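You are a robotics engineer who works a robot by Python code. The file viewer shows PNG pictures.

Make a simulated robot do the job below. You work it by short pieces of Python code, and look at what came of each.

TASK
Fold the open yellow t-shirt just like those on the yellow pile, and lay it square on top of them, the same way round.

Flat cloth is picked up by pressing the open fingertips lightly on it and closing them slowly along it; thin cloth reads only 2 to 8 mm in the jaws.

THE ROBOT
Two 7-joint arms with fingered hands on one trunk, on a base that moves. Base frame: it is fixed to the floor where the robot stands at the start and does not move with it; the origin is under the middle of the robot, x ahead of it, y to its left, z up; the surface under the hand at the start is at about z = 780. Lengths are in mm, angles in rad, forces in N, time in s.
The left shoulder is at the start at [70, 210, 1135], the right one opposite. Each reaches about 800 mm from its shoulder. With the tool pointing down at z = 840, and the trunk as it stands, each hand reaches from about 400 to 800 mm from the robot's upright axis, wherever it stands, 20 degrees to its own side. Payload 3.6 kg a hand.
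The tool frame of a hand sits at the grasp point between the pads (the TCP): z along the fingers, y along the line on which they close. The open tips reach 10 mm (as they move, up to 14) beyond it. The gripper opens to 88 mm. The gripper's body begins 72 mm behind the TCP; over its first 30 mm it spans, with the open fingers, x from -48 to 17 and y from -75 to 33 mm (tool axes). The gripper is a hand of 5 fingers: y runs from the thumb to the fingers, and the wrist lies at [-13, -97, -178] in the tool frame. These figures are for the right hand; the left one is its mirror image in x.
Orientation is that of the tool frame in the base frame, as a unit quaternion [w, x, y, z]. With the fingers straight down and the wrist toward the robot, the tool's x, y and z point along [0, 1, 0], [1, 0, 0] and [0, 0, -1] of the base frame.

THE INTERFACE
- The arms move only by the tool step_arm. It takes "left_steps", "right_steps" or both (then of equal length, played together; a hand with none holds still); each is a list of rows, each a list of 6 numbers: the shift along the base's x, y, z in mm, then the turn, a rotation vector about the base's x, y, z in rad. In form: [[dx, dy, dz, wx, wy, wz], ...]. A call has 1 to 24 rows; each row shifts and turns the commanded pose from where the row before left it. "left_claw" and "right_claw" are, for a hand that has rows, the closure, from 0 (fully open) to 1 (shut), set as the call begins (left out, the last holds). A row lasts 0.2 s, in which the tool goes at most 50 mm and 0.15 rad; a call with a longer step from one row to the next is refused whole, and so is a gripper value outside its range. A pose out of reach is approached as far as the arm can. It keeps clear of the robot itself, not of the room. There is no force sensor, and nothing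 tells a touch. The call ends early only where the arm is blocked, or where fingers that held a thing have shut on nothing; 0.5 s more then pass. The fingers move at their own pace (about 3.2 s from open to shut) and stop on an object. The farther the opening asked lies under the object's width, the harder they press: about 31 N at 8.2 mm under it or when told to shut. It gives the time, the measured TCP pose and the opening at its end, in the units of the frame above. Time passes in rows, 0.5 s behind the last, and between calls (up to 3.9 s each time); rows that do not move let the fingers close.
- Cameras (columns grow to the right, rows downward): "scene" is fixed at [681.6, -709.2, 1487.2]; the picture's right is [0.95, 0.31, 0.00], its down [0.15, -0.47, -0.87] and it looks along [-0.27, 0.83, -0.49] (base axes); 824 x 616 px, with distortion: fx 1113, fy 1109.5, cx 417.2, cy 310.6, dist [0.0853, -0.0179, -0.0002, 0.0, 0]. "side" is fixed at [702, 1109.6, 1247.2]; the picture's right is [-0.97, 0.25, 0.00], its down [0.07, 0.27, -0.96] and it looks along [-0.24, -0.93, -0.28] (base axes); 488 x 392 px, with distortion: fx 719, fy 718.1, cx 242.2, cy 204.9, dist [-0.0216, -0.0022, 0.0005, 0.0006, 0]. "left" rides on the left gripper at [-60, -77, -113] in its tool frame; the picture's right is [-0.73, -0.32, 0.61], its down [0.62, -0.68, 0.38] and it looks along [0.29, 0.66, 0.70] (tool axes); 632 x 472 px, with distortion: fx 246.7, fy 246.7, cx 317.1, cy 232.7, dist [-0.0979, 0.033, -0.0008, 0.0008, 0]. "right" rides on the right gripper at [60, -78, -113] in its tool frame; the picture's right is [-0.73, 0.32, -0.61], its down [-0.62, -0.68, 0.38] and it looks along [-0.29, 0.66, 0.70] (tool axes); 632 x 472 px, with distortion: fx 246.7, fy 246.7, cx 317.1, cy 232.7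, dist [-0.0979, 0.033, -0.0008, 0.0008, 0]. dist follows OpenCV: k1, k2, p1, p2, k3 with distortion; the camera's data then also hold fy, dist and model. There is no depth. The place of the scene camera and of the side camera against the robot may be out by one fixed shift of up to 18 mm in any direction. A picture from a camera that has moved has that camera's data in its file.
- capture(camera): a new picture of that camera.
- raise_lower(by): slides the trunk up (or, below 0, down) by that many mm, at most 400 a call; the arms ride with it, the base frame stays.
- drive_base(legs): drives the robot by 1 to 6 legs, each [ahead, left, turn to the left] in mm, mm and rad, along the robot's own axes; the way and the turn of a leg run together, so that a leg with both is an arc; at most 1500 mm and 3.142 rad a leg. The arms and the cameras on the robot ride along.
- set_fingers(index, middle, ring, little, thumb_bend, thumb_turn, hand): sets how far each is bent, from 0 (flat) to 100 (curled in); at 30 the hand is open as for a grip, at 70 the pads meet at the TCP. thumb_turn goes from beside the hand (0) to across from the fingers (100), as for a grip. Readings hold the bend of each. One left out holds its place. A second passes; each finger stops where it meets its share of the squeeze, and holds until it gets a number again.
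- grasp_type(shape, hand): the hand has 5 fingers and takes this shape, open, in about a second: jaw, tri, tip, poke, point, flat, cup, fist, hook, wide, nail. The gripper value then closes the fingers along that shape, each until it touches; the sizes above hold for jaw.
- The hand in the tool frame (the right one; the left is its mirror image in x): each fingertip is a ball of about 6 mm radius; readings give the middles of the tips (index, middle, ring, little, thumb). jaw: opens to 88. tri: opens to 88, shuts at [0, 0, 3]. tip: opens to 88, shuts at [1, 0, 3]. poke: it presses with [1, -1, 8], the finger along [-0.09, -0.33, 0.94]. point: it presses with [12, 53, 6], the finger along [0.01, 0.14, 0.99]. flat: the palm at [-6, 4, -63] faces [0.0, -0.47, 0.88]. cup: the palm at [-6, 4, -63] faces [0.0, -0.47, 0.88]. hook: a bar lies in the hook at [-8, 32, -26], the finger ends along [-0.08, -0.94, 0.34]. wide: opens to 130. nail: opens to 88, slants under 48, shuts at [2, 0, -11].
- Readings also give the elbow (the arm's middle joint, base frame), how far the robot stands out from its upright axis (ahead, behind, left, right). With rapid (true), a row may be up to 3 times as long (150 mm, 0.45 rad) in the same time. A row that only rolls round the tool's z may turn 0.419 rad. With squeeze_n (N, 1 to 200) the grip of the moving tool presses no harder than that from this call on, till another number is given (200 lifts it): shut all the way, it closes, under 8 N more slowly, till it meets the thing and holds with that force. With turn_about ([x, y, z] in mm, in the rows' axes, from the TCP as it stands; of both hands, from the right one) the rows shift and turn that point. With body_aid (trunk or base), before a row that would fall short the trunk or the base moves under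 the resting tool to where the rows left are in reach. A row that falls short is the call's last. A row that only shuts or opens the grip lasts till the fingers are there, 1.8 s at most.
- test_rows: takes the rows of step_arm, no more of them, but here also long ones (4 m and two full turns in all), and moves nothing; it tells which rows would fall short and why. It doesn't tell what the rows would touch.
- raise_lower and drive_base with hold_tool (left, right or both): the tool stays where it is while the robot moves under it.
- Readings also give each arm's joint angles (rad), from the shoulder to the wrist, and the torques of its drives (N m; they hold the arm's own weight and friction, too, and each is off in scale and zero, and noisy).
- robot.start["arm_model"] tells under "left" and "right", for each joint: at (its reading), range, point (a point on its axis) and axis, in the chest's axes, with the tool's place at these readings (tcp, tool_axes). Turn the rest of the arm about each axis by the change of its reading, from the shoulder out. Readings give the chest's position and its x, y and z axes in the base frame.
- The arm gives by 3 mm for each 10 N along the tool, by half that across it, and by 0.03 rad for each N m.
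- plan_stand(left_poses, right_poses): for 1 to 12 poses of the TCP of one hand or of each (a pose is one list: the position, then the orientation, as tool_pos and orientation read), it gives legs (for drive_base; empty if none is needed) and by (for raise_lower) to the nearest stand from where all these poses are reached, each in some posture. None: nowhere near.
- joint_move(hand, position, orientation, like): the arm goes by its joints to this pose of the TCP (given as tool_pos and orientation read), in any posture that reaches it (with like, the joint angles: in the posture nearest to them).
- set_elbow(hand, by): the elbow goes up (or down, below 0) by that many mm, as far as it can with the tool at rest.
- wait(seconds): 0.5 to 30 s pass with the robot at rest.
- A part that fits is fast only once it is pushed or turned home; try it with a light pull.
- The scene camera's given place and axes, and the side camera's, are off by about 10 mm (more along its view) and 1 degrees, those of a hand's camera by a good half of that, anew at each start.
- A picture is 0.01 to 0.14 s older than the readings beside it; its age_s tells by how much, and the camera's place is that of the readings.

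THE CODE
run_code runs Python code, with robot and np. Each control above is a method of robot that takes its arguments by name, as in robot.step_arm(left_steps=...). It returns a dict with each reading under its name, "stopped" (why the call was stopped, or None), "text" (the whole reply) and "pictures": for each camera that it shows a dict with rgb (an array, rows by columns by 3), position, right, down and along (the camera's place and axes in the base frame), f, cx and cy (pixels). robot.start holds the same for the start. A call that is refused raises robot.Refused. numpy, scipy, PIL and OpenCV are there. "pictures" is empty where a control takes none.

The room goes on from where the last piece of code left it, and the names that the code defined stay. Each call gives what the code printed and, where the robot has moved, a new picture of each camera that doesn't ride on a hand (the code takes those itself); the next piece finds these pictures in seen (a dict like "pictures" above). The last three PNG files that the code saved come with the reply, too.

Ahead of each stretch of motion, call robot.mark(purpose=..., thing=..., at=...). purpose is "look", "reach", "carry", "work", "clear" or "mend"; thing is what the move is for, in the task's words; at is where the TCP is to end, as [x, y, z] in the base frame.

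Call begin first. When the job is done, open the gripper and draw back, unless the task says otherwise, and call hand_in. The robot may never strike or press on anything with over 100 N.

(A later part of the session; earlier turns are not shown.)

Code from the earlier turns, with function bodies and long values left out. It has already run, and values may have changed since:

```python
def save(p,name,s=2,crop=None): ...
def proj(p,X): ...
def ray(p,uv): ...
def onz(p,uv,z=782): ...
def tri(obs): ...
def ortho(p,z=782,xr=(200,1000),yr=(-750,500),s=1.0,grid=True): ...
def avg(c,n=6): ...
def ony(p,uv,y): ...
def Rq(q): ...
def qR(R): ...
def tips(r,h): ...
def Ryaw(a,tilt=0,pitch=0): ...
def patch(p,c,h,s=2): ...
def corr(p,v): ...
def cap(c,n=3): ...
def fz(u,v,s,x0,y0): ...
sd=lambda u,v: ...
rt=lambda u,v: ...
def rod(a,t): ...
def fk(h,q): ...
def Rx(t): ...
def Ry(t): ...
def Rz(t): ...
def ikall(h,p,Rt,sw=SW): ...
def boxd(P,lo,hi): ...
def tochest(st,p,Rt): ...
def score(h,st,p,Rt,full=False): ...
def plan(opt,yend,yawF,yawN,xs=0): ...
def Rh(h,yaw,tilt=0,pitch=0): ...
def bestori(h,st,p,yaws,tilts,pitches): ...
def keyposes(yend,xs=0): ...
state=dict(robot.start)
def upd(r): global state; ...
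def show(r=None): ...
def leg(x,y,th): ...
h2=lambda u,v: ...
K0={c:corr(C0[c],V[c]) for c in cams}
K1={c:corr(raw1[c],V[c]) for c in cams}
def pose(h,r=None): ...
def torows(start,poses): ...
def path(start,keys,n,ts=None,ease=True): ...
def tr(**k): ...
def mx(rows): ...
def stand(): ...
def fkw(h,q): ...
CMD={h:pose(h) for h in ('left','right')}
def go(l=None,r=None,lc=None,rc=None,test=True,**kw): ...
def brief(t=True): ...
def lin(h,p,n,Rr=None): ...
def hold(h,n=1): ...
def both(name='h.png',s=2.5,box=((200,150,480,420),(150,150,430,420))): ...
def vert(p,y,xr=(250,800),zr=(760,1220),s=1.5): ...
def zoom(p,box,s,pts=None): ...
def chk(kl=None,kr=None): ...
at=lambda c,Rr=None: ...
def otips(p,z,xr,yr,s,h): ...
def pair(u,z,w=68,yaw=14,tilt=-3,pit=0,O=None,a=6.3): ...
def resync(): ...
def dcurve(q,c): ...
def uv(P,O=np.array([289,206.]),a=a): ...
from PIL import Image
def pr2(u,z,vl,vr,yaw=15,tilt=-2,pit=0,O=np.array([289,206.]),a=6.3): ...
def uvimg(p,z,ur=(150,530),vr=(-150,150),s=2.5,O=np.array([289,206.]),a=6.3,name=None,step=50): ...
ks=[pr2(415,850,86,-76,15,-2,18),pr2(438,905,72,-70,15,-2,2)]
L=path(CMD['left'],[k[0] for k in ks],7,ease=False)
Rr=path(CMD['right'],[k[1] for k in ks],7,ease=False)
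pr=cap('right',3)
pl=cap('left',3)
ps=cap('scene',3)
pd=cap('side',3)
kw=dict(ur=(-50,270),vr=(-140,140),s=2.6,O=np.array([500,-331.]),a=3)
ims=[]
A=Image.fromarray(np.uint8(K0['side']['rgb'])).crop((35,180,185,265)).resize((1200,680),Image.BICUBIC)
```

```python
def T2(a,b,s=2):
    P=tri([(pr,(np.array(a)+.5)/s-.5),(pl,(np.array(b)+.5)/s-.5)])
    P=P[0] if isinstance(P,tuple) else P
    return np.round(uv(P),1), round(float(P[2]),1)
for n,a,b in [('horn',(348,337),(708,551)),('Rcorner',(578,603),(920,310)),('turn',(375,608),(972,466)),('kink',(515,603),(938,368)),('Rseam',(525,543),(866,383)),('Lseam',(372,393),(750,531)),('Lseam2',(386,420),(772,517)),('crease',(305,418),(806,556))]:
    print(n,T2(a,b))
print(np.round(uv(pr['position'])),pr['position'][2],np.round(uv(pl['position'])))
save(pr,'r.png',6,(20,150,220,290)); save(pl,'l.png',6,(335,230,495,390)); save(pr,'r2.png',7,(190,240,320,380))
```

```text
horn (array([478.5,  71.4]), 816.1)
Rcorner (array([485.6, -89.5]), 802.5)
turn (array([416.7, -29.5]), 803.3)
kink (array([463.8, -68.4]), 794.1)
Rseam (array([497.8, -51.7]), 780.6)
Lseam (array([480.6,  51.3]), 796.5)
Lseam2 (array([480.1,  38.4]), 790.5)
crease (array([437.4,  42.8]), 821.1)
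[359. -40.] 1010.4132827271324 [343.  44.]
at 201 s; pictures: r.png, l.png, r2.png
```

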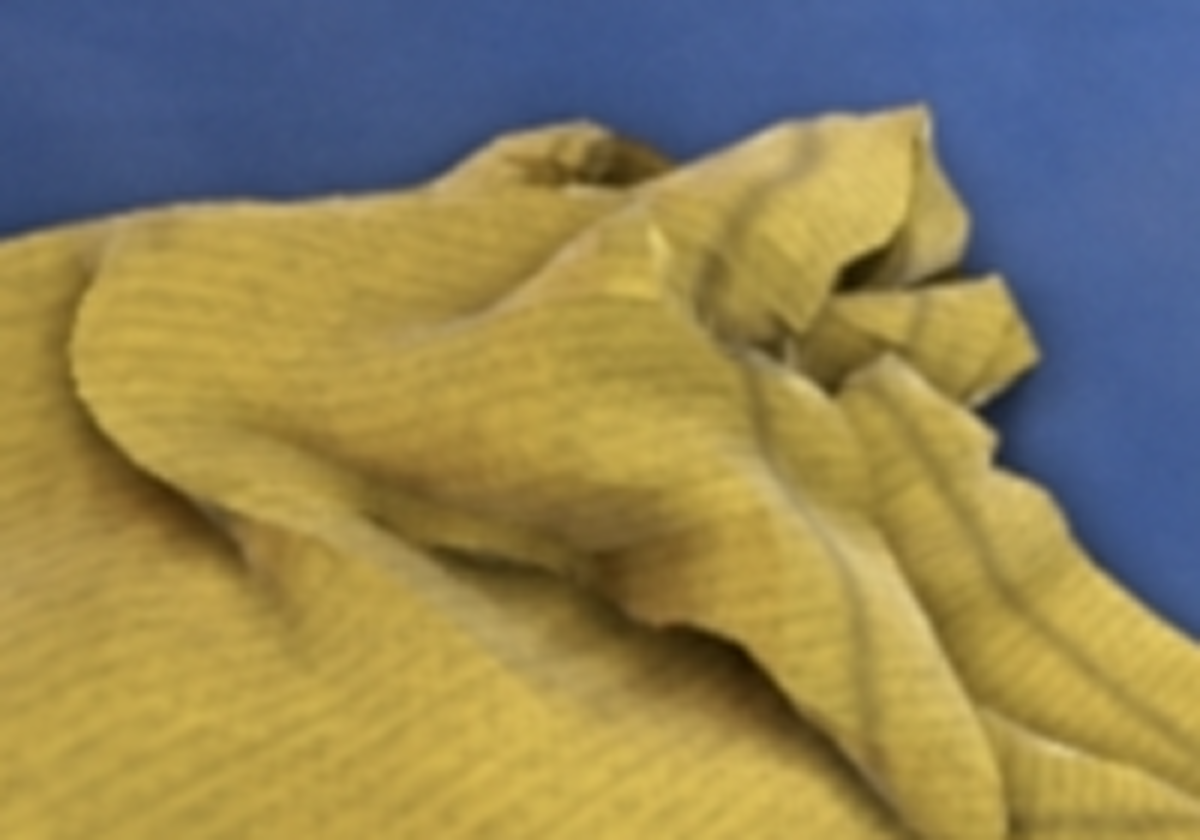

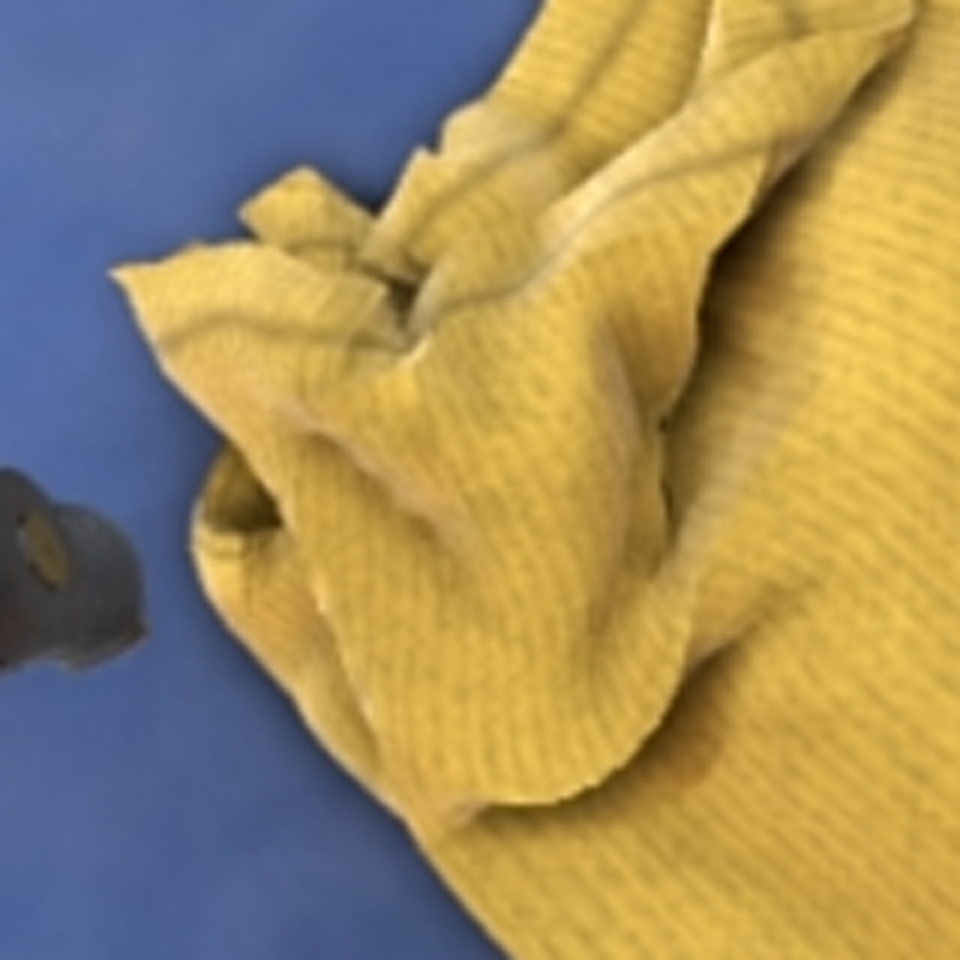

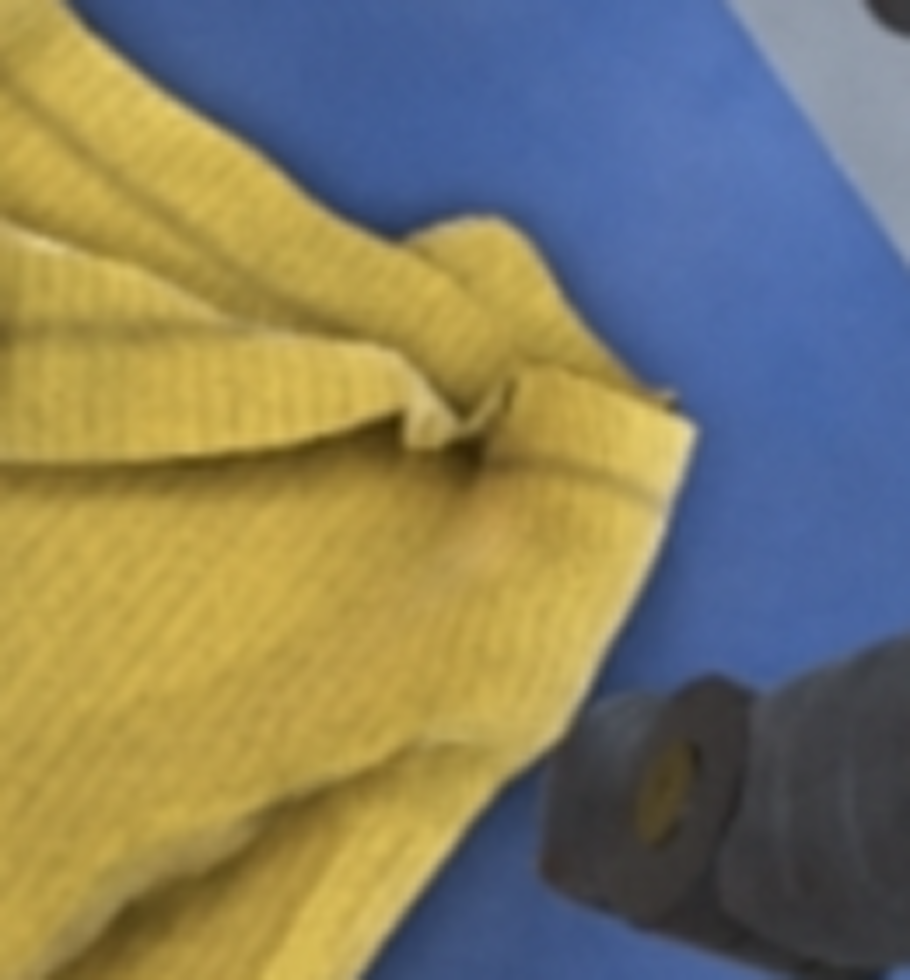

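```python
robot.mark(purpose='mend',thing='hem corners of the yellow t-shirt',at=[759,252,812])
for h in ('left','right'):
    r=robot.set_fingers(index=34,middle=34,ring=34,little=34,thumb_bend=69,thumb_turn=100,hand=h); upd(r)
print(state['left_fingertips'],state['left_bend'],state['right_fingertips'],state['right_bend'])
kl=[pr2(462,860,69,-78,10,-1,-2)[0],pr2(471,826,68,-78,9,-1,-5)[0]]
kr=[pr2(464,860,69,-78,11,-1,-2)[1],pr2(475,820,68,-79,10,-1,-5)[1]]
go(l=path(CMD['left'],kl,6),r=path(CMD['right'],kr,6))
for h in ('left','right'):
    T=tips(state,h); print(h,[ (np.round(uv(t)).tolist(),round(t[2],1)) for t in T])
pr=cap('right',3); pl=cap('left',3)
save(pr,'r.png',3,(40,30,440,380)); save(pl,'l.png',3,(200,30,600,380))
```

```text
[[-4.7, 45.4, 3.5], [8.8, 45.6, 4.2], [23.5, 46.0, 0.2], [36.3, 44.3, -13.9], [-0.2, -8.2, 3.4]] [34.0, 34.0, 34.0, 35.0, 70.0, 100.0] [[5.2, 45.2, 3.7], [-9.2, 45.1, 3.9], [-22.7, 46.0, -0.3], [-35.8, 45.6, -13.8], [0.6, -7.2, 3.0]] [34.0, 34.0, 34.0, 35.0, 71.0, 100.0]
left [750.6 325.3 825.7] err [ 0.9  0.  -0.3] rot [-0.     0.001 -0.002] w 38.5 tipz [818.3 817.3 821.  835.  823. ]
    bend [34.0, 34.0, 34.0, 35.0, 70.0, 100.0] tq [12.04, 0.0, 1.01, 3.87, -0.1, 0.63, 0.13]
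right [769.2 179.2 820. ] err [-0.6 -0.4  0. ] rot [ 0.008 -0.001  0.004] w 38.5 tipz [812.7 812.1 815.9 829.  817.6]
    bend [34.0, 34.0, 34.0, 35.0, 71.0, 100.0] tq [16.29, -1.5, 3.86, 3.49, -0.14, 0.54, 0.0]
t 204.9 chest [118.2, 162.5, 1238.5]
left [([515.0, 56.0], np.float64(818.3)), ([518.0, 69.0], np.float64(817.3)), ([521.0, 84.0], np.float64(821.0)), ([522.0, 97.0], np.float64(835.0)), ([464.0, 69.0], np.float64(823.0))]
right [([518.0, -67.0], np.float64(812.7)), ([520.0, -80.0], np.float64(812.1)), ([524.0, -93.0], np.float64(815.9)), ([527.0, -107.0], np.float64(829.0)), ([467.0, -80.0], np.float64(817.6))]
at 205 s; pictures: scene, side, r.png, l.png
```

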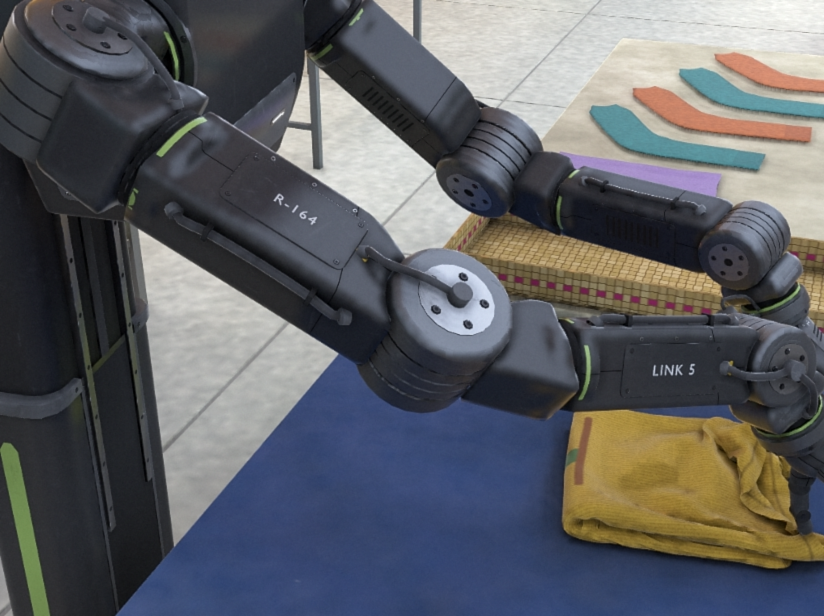

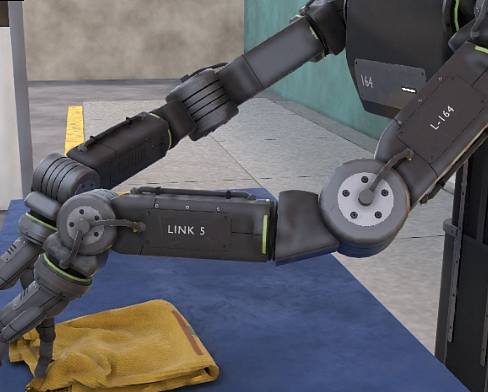

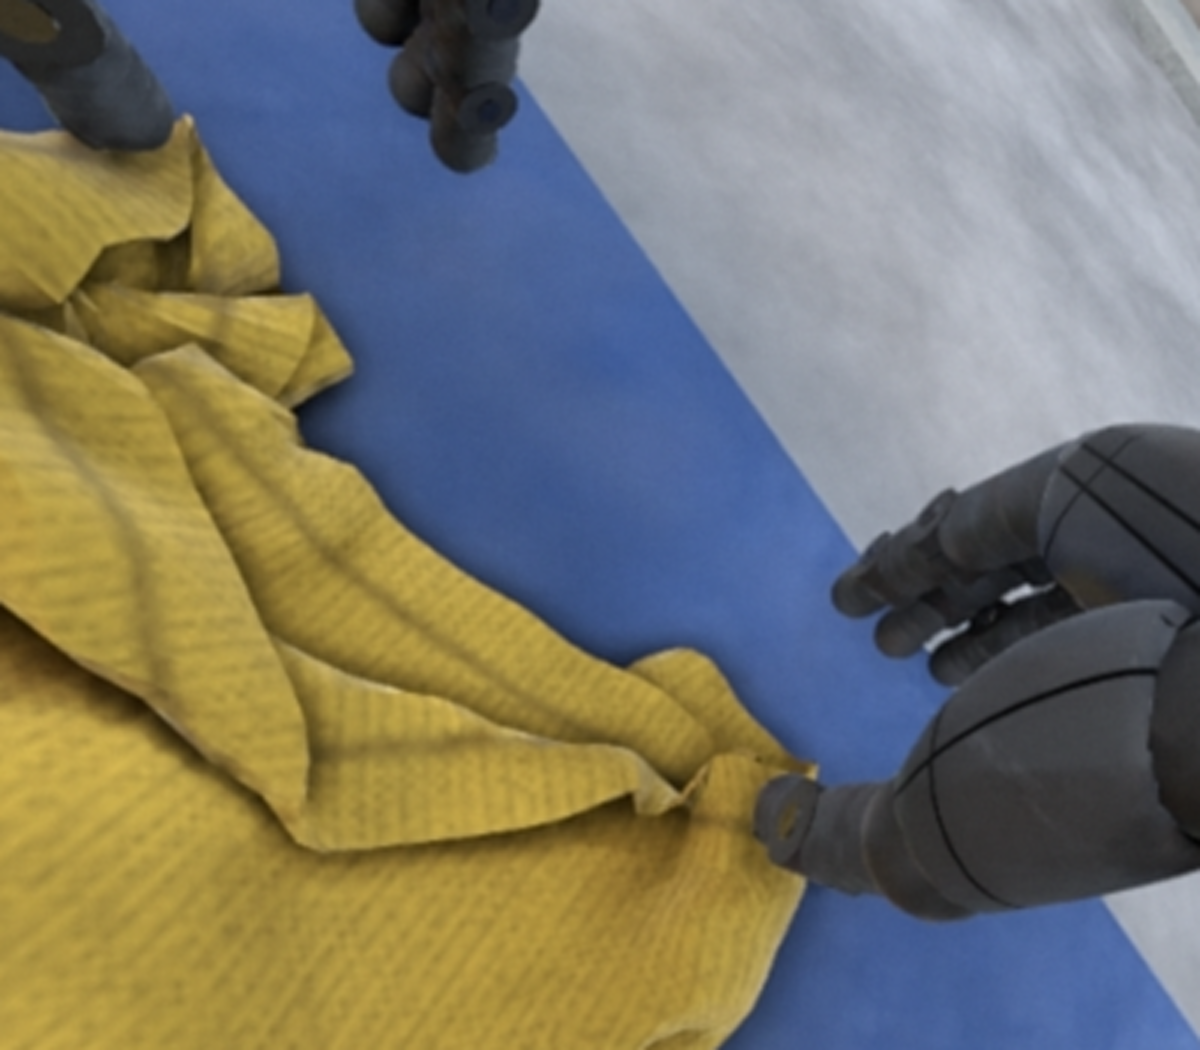

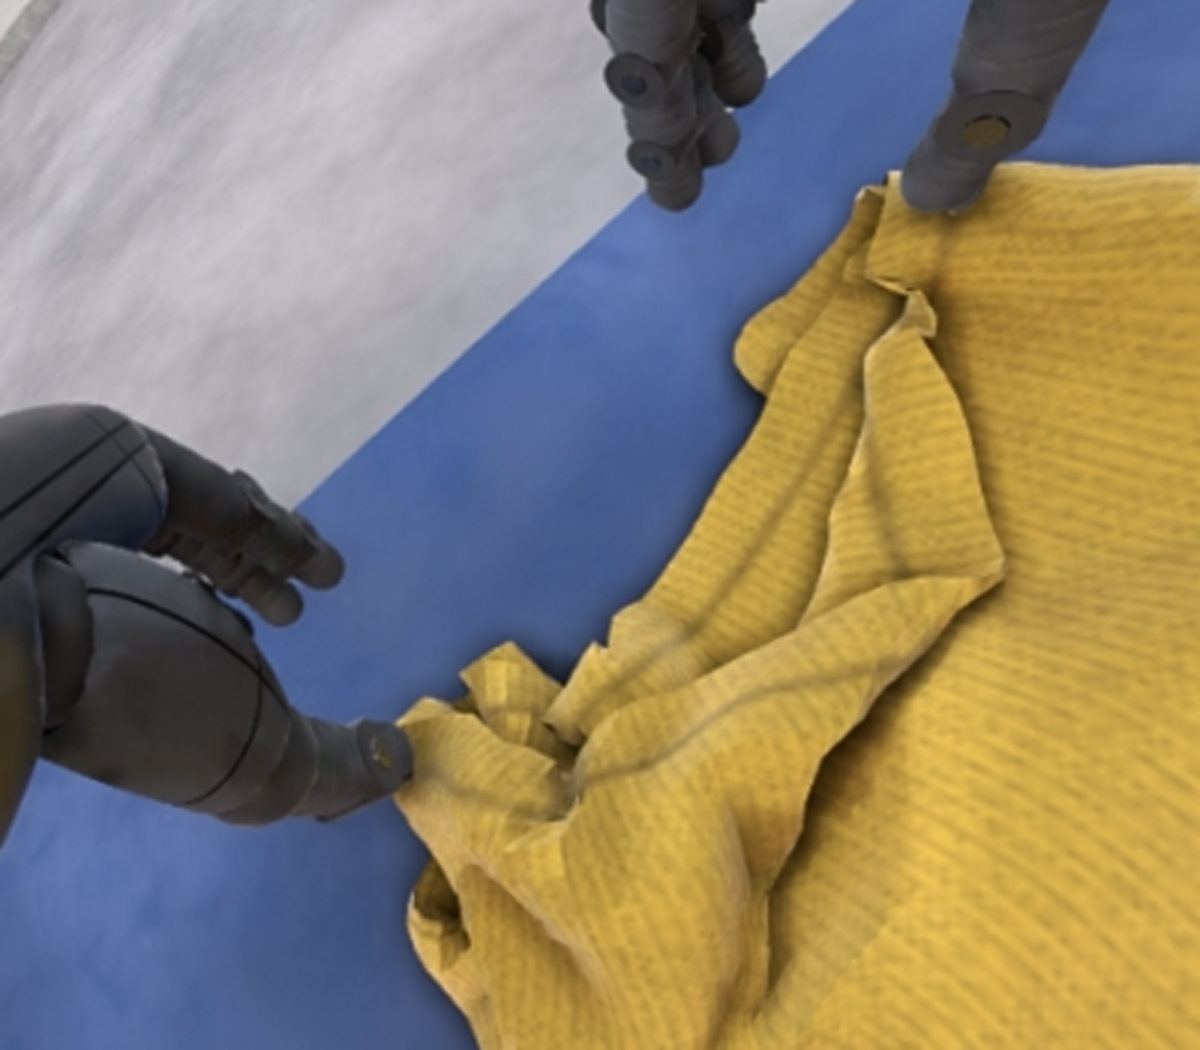

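```python
def T3(a,b,oa=(40,30),ob=(200,30),s=3):
    P=tri([(pr,(np.array(a)+.5)/s-.5+oa),(pl,(np.array(b)+.5)/s-.5+ob)])
    P=P[0] if isinstance(P,tuple) else P
    return np.round(uv(P),1), round(float(P[2]),1)
for n,a,b in [('hornbot',(277,260),(428,700)),('Lseam',(313,295),(460,675)),('Lseam2',(353,370),(512,643)),('Rc',(817,767),(886,175)),('Rtop',(715,757),(867,275)),('Rseam',(690,650),(735,352)),('turn',(318,851),(1003,570)),('hornin',(105,247),(555,765)),('back',(195,345),(593,643))]:
    print(n,T3(a,b))
kw=dict(ur=(400,540),vr=(-120,120),s=3,step=20)
Image.fromarray(np.concatenate([np.concatenate([uvimg(pl,z,**kw),uvimg(pr,z,**kw)],1) for z in (795,812)],0)).save('o.png')
```

```text
hornbot (array([484.3,  62.1]), 791.9)
Lseam (array([483.6,  52.1]), 792.4)
Lseam2 (array([482.1,  38.2]), 786.7)
Rc (array([480.5, -81.6]), 812.9)
Rtop (array([472.5, -67.1]), 803.4)
Rseam (array([496.6, -51. ]), 782.1)
turn (array([417.8, -30.9]), 797.7)
hornin (array([444. ,  44.8]), 825.3)
back (array([446.4,  25.4]), 832.0)
at 205 s; pictures: o.png
```

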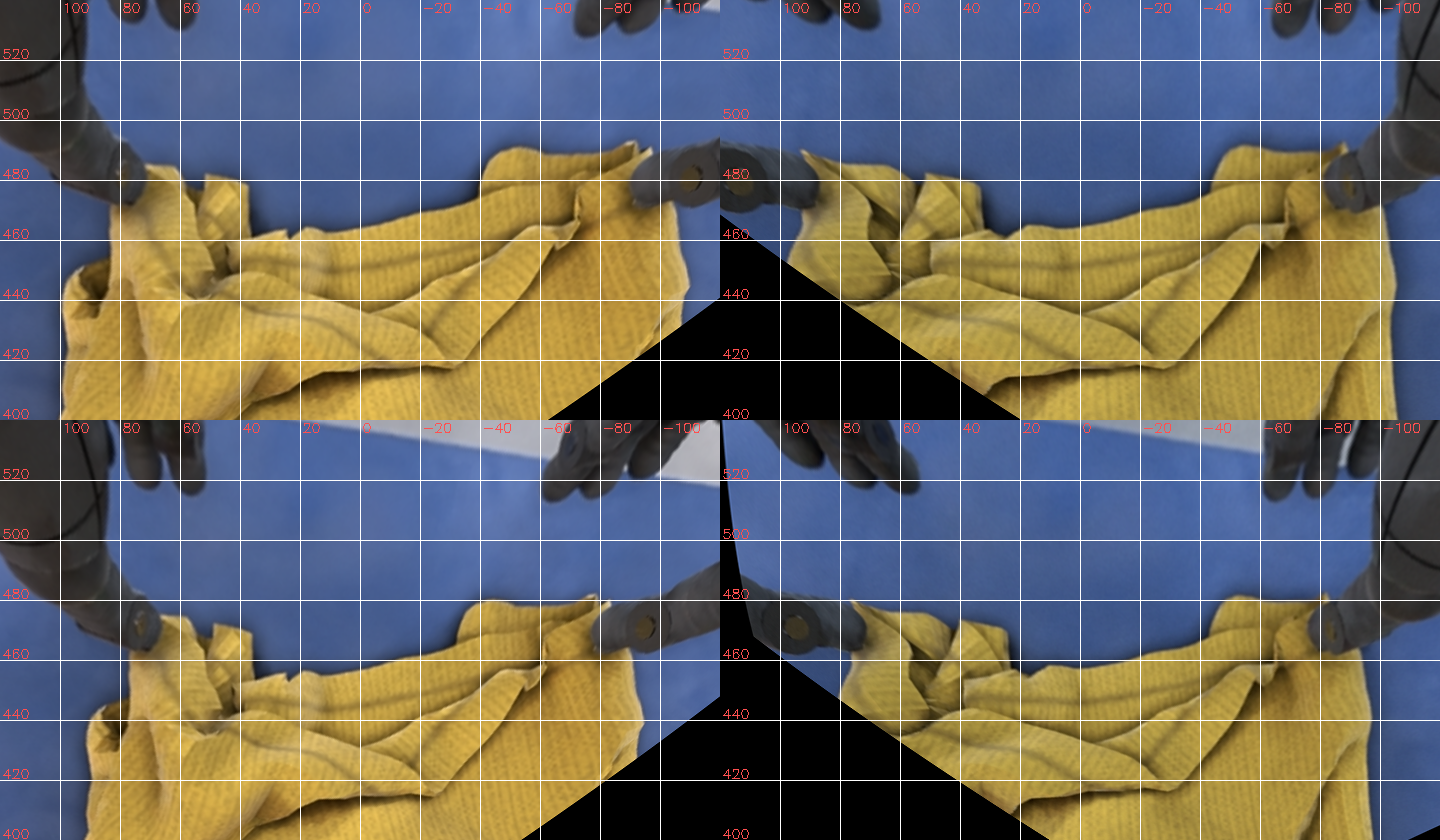

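```python
robot.mark(purpose='mend',thing='hem corners of the yellow t-shirt',at=[757,250,792])
kl=[pr2(468,812,64,-78,8,-1,-5)[0],pr2(468,791.8,64,-78,8,-1,-5)[0]]
kr=[pr2(471,810,64,-78,10,-1,-5)[1],pr2(471,791.3,64,-78,10,-1,-5)[1]]
go(l=path(CMD['left'],kl,5),r=path(CMD['right'],kr,5))
for h in ('left','right'):
    T=tips(state,h); print(h,[ (np.round(uv(t)).tolist(),round(float(t[2]),1)) for t in T])
pr=cap('right',3); pl=cap('left',3)
save(pr,'r.png',3,(40,30,440,380)); save(pl,'l.png',3,(200,30,600,380))
```

```text
left [747.9 321.  793.8] err [0.7 0.  2. ] rot [-0.001 -0.005 -0.002] w 38.5 tipz [786.7 787.3 789.4 803.4 791.1]
    bend [34.0, 34.0, 34.0, 35.0, 70.0, 100.0] tq [9.82, 0.74, 0.37, 2.8, -0.16, 0.16, 0.1]
right [765.2 180.6 793.6] err [-0.5  0.4  2.3] rot [0.006 0.005 0.007] w 38.8 tipz [785.9 787.6 789.2 802.3 790.8]
    bend [34.0, 34.0, 34.0, 35.0, 71.0, 100.0] tq [13.96, -0.5, 2.85, 1.61, 0.0, 0.13, -0.05]
t 206.5 chest [115.9, 162.1, 1238.7]
left [([513.0, 53.0], 786.7), ([514.0, 67.0], 787.3), ([517.0, 81.0], 789.4), ([519.0, 94.0], 803.4), ([460.0, 65.0], 791.1)]
right [([514.0, -65.0], 785.9), ([518.0, -80.0], 787.6), ([520.0, -91.0], 789.2), ([523.0, -105.0], 802.3), ([463.0, -80.0], 790.8)]
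at 207 s; pictures: scene, side, r.png, l.png
```

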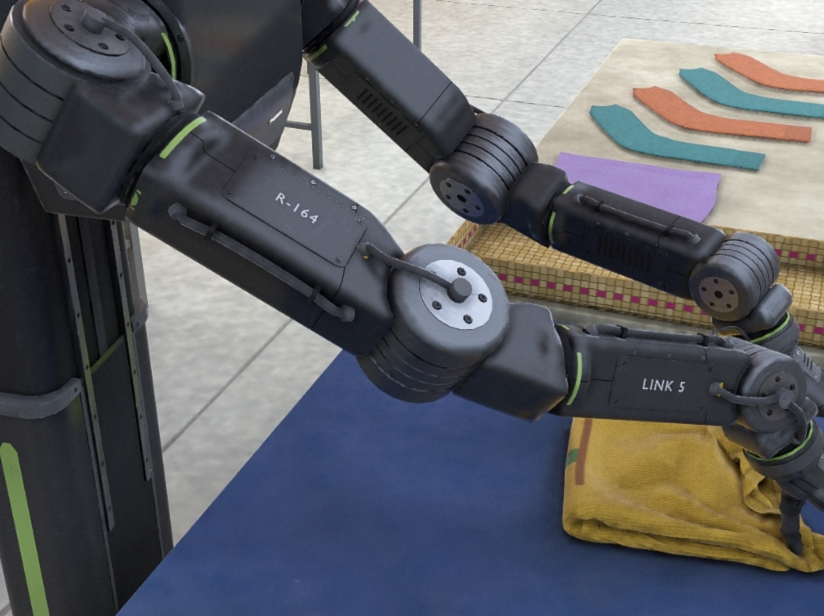

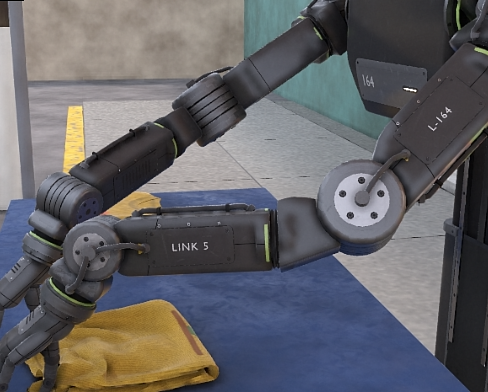

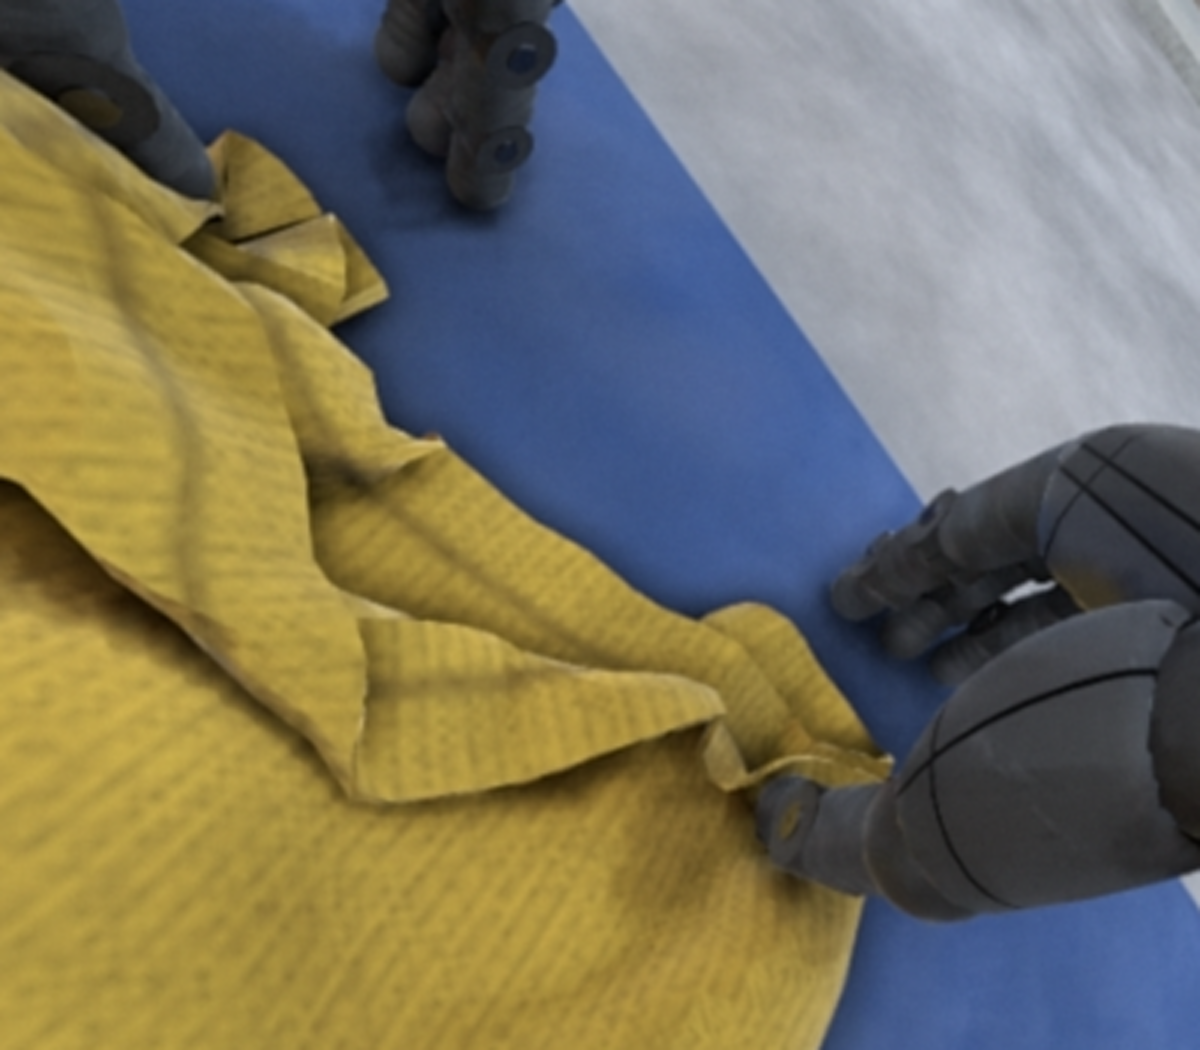

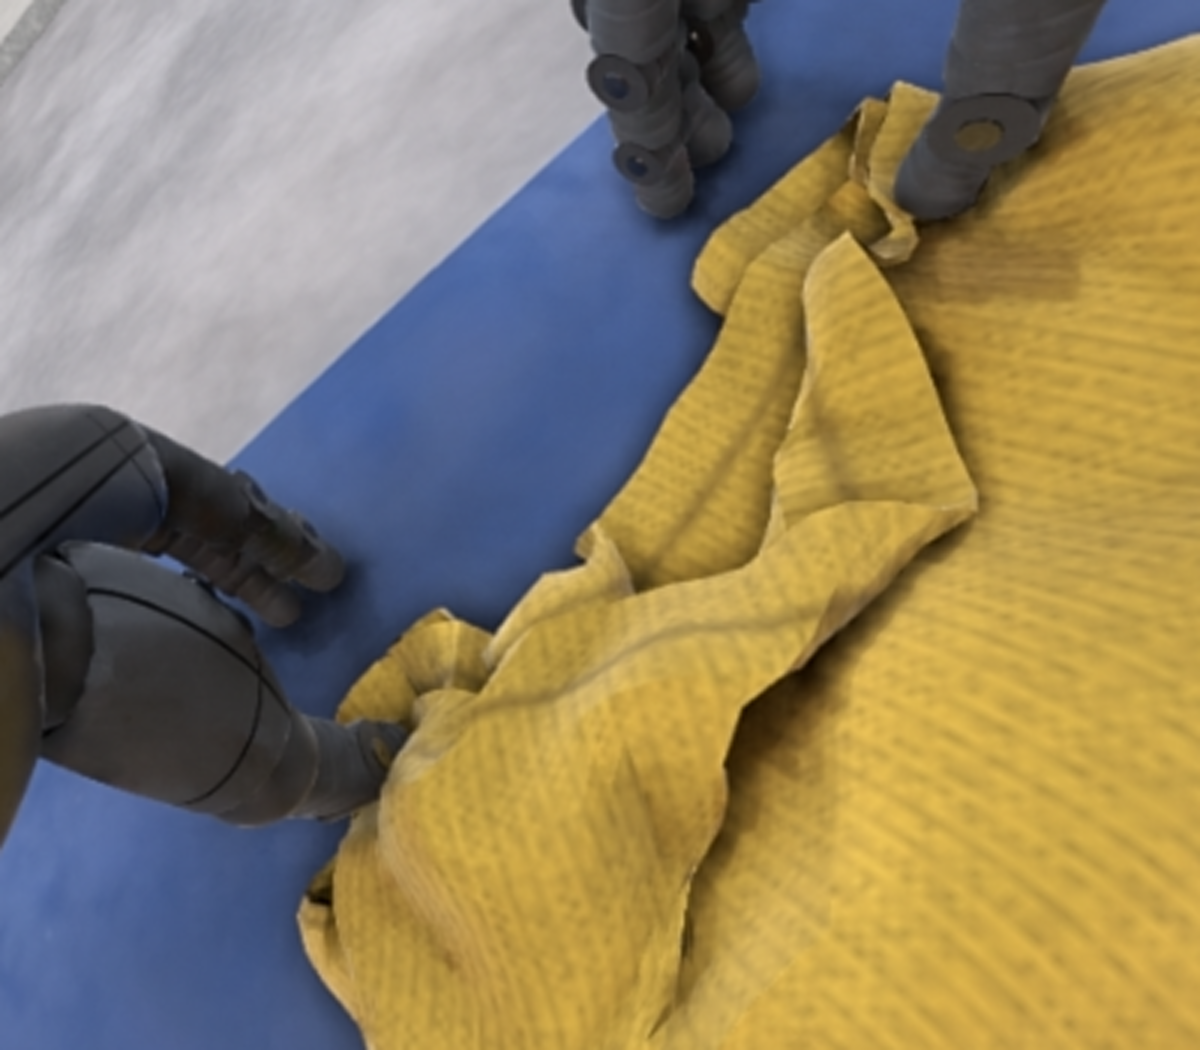

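```python
for h in ('left','right'):
    r=robot.set_fingers(index=70,middle=70,ring=70,little=68,hand=h); upd(r)
print(state['left_fingertips'],state['left_bend'],state['right_fingertips'],state['right_bend'])
pr=cap('right',1); pl=cap('left',1)
save(pr,'r0.png',3,(40,30,440,380))
go(l=hold('left',2),r=hold('right',2),lc=1,rc=1)
print(state['left_fingertips'],state['right_fingertips'])
pr=cap('right',3); pl=cap('left',3)
save(pr,'r.png',3,(40,30,440,380)); save(pl,'l.png',3,(200,30,600,380))
```

```text
[[-4.2, 6.1, 4.3], [8.7, 30.8, 3.5], [22.4, 7.2, 0.2], [36.5, 10.4, -10.0], [0.0, -8.8, 3.3]] [69.0, 47.0, 70.0, 68.0, 69.0, 100.0] [[7.1, 10.9, 4.9], [-9.3, 30.5, 3.9], [-22.4, 6.8, -0.2], [-35.7, 11.2, -9.8], [0.3, -7.7, 3.0]] [62.0, 48.0, 70.0, 68.0, 69.0, 100.0]
left [748.1 320.7 792.8] err [ 0.9 -0.3  1. ] rot [-0.001  0.    -0.002] w 0.0 tipz [788.4 788.5 793.  802.8 790.9]
    bend [68.0, 70.0, 72.0, 72.0, 70.0, 100.0] tq [10.78, 0.49, 0.44, 3.32, -0.1, 0.38, 0.07]
right [765.7 180.3 792.6] err [-0.   0.1  1.3] rot [0.003 0.005 0.004] w 0.0 tipz [789.4 788.3 792.2 801.9 791.8]
    bend [70.0, 70.0, 72.0, 72.0, 74.0, 100.0] tq [13.95, -1.92, 2.91, 2.94, 0.04, 0.14, 0.05]
t 212.6 chest [117.2, 162.2, 1238.6]
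[[-5.5, 4.0, 4.2], [9.1, 2.8, 3.9], [22.7, -1.4, -0.5], [36.2, -0.1, -10.7], [1.6, -2.5, 2.1]] [[5.4, 2.1, 3.1], [-12.1, 5.3, 3.6], [-22.9, -0.5, -0.1], [-36.1, -0.1, -10.1], [-1.9, -1.6, 0.9]]
at 213 s; pictures: scene, side, r0.png, r.png, l.png
```

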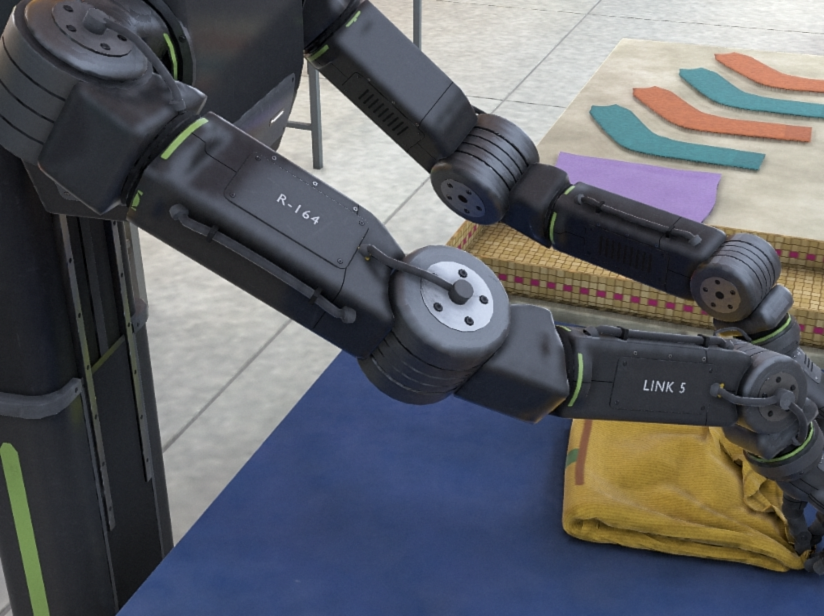

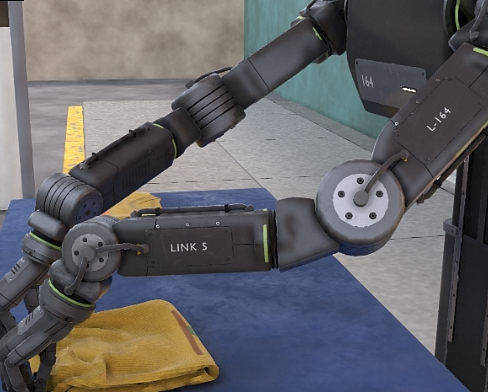

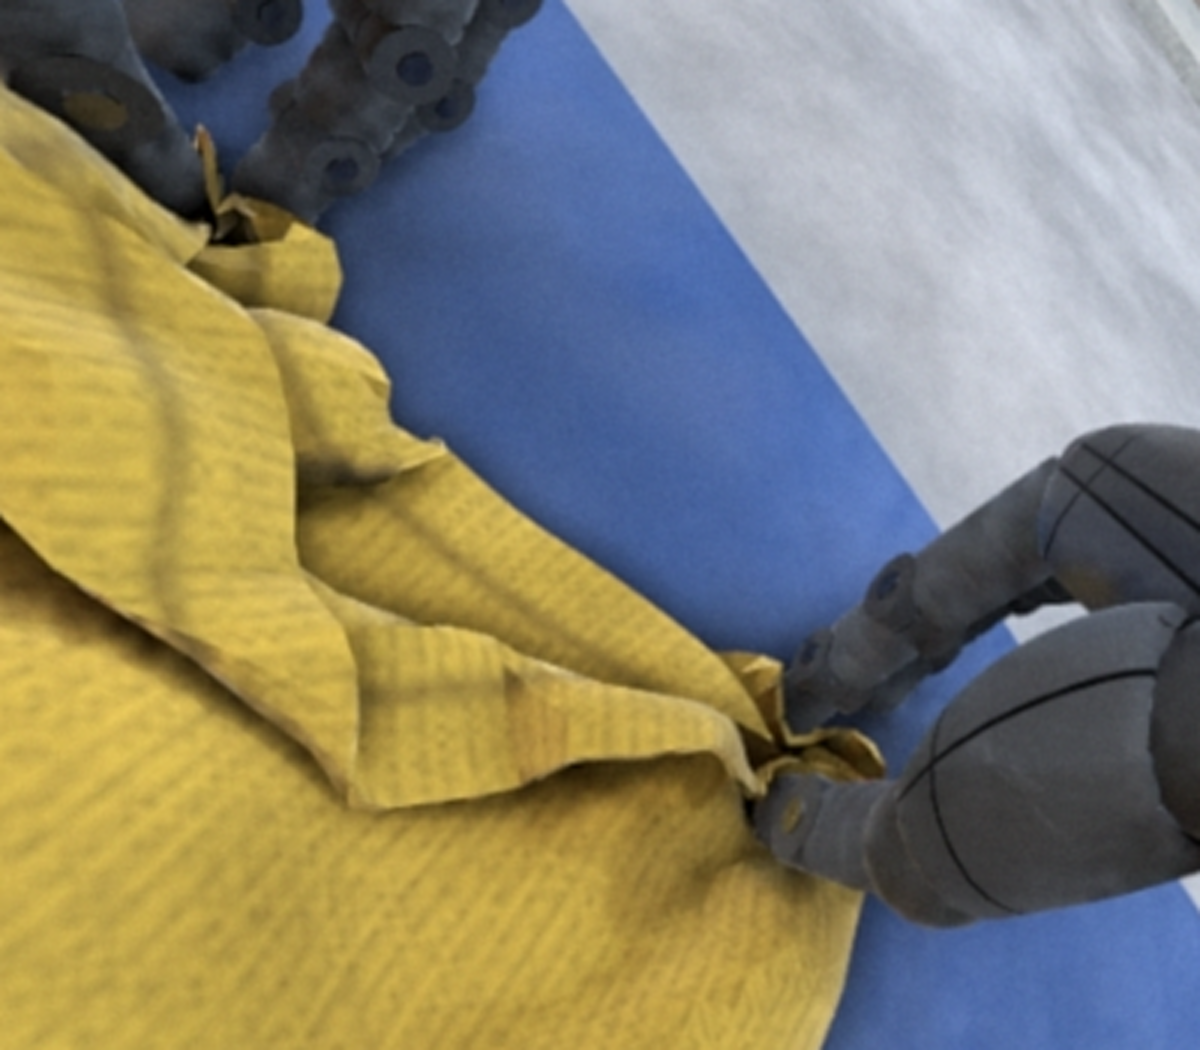

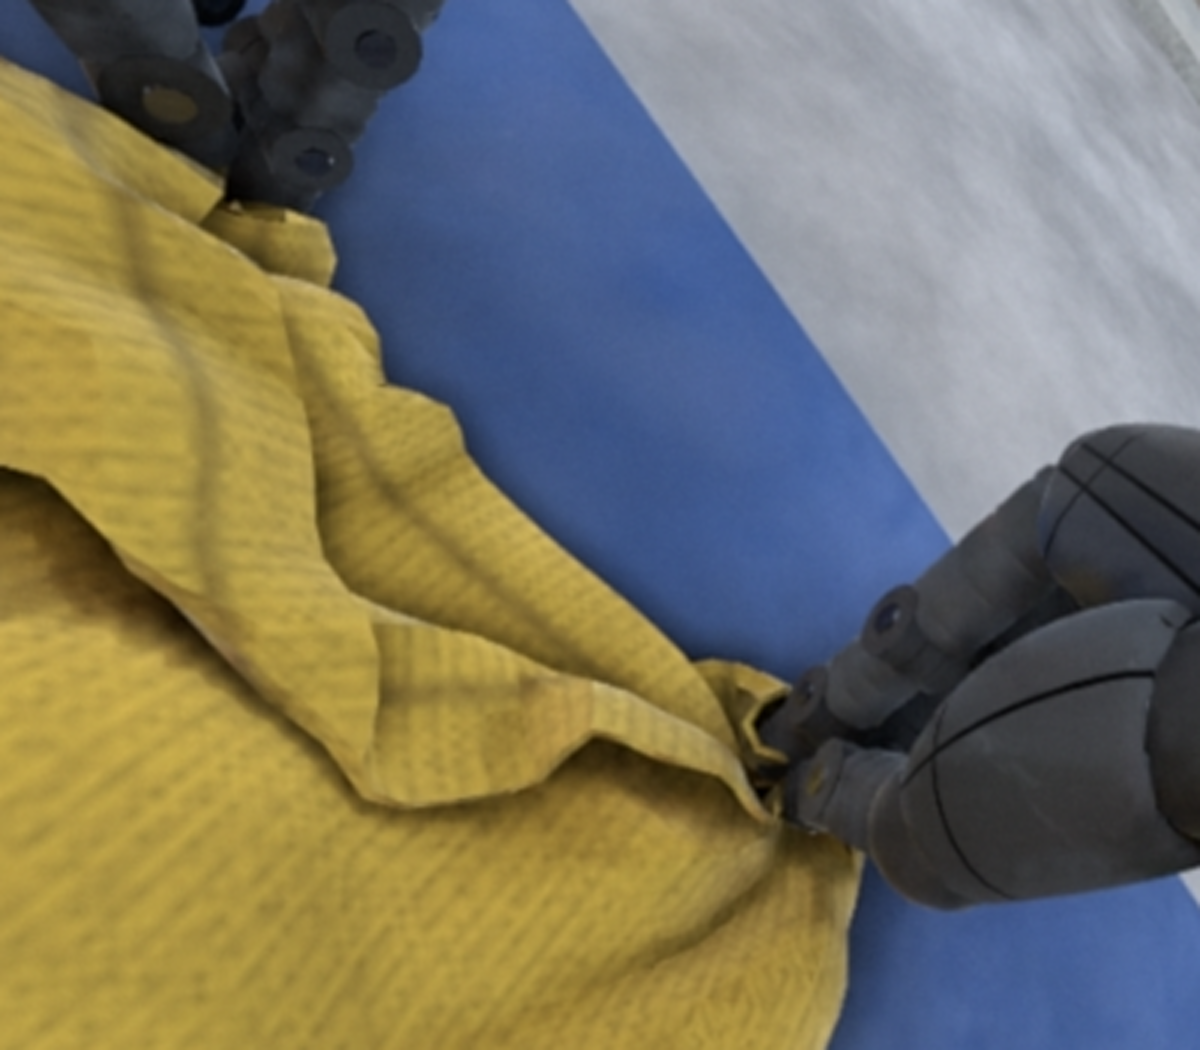

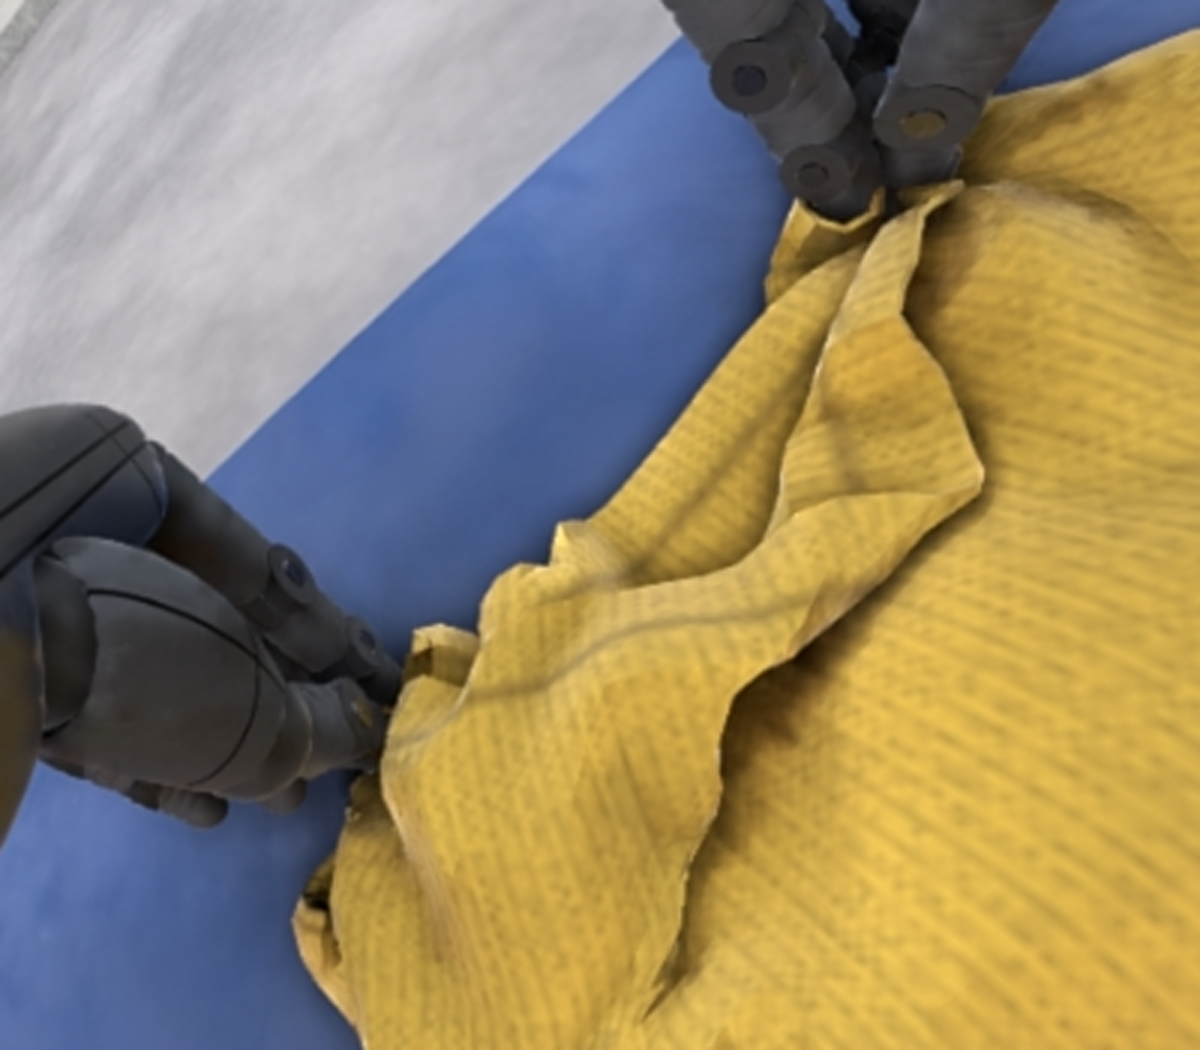

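```python
robot.mark(purpose='mend',thing='hem of the yellow t-shirt',at=[742,250,860])
ks=[pr2(468,815,65,-78,10,-1,-3),pr2(458,862,74,-80,12,-1,8)]
go(l=path(CMD['left'],[k[0] for k in ks],6),r=path(CMD['right'],[k[1] for k in ks],6))
pr=cap('right',3); pl=cap('left',3)
save(pr,'r.png',2.5,(0,30,480,440)); save(pl,'l.png',2.5,(150,30,632,440))
```

```text
left [736.8 330.1 861.9] err [ 0.7  0.3 -0.1] rot [ 0.004  0.001 -0.005] w 0.0 tipz [858.4 858.3 861.9 872.  859.7]
    bend [68.0, 71.0, 72.0, 72.0, 70.0, 100.0] tq [10.75, 1.03, 1.71, 3.96, -0.06, 0.68, 0.07]
right [752.6 176.6 862.4] err [-0.4 -0.1  0.4] rot [-0.001  0.005  0.007] w 0.0 tipz [859.5 859.3 862.  871.7 861.3]
    bend [70.0, 70.0, 72.0, 72.0, 74.0, 100.0] tq [14.97, 0.14, 5.83, 3.4, -0.2, 0.44, -0.03]
t 214.3 chest [117.8, 162.3, 1238.4]
at 214 s; pictures: scene, side, r.png, l.png
```

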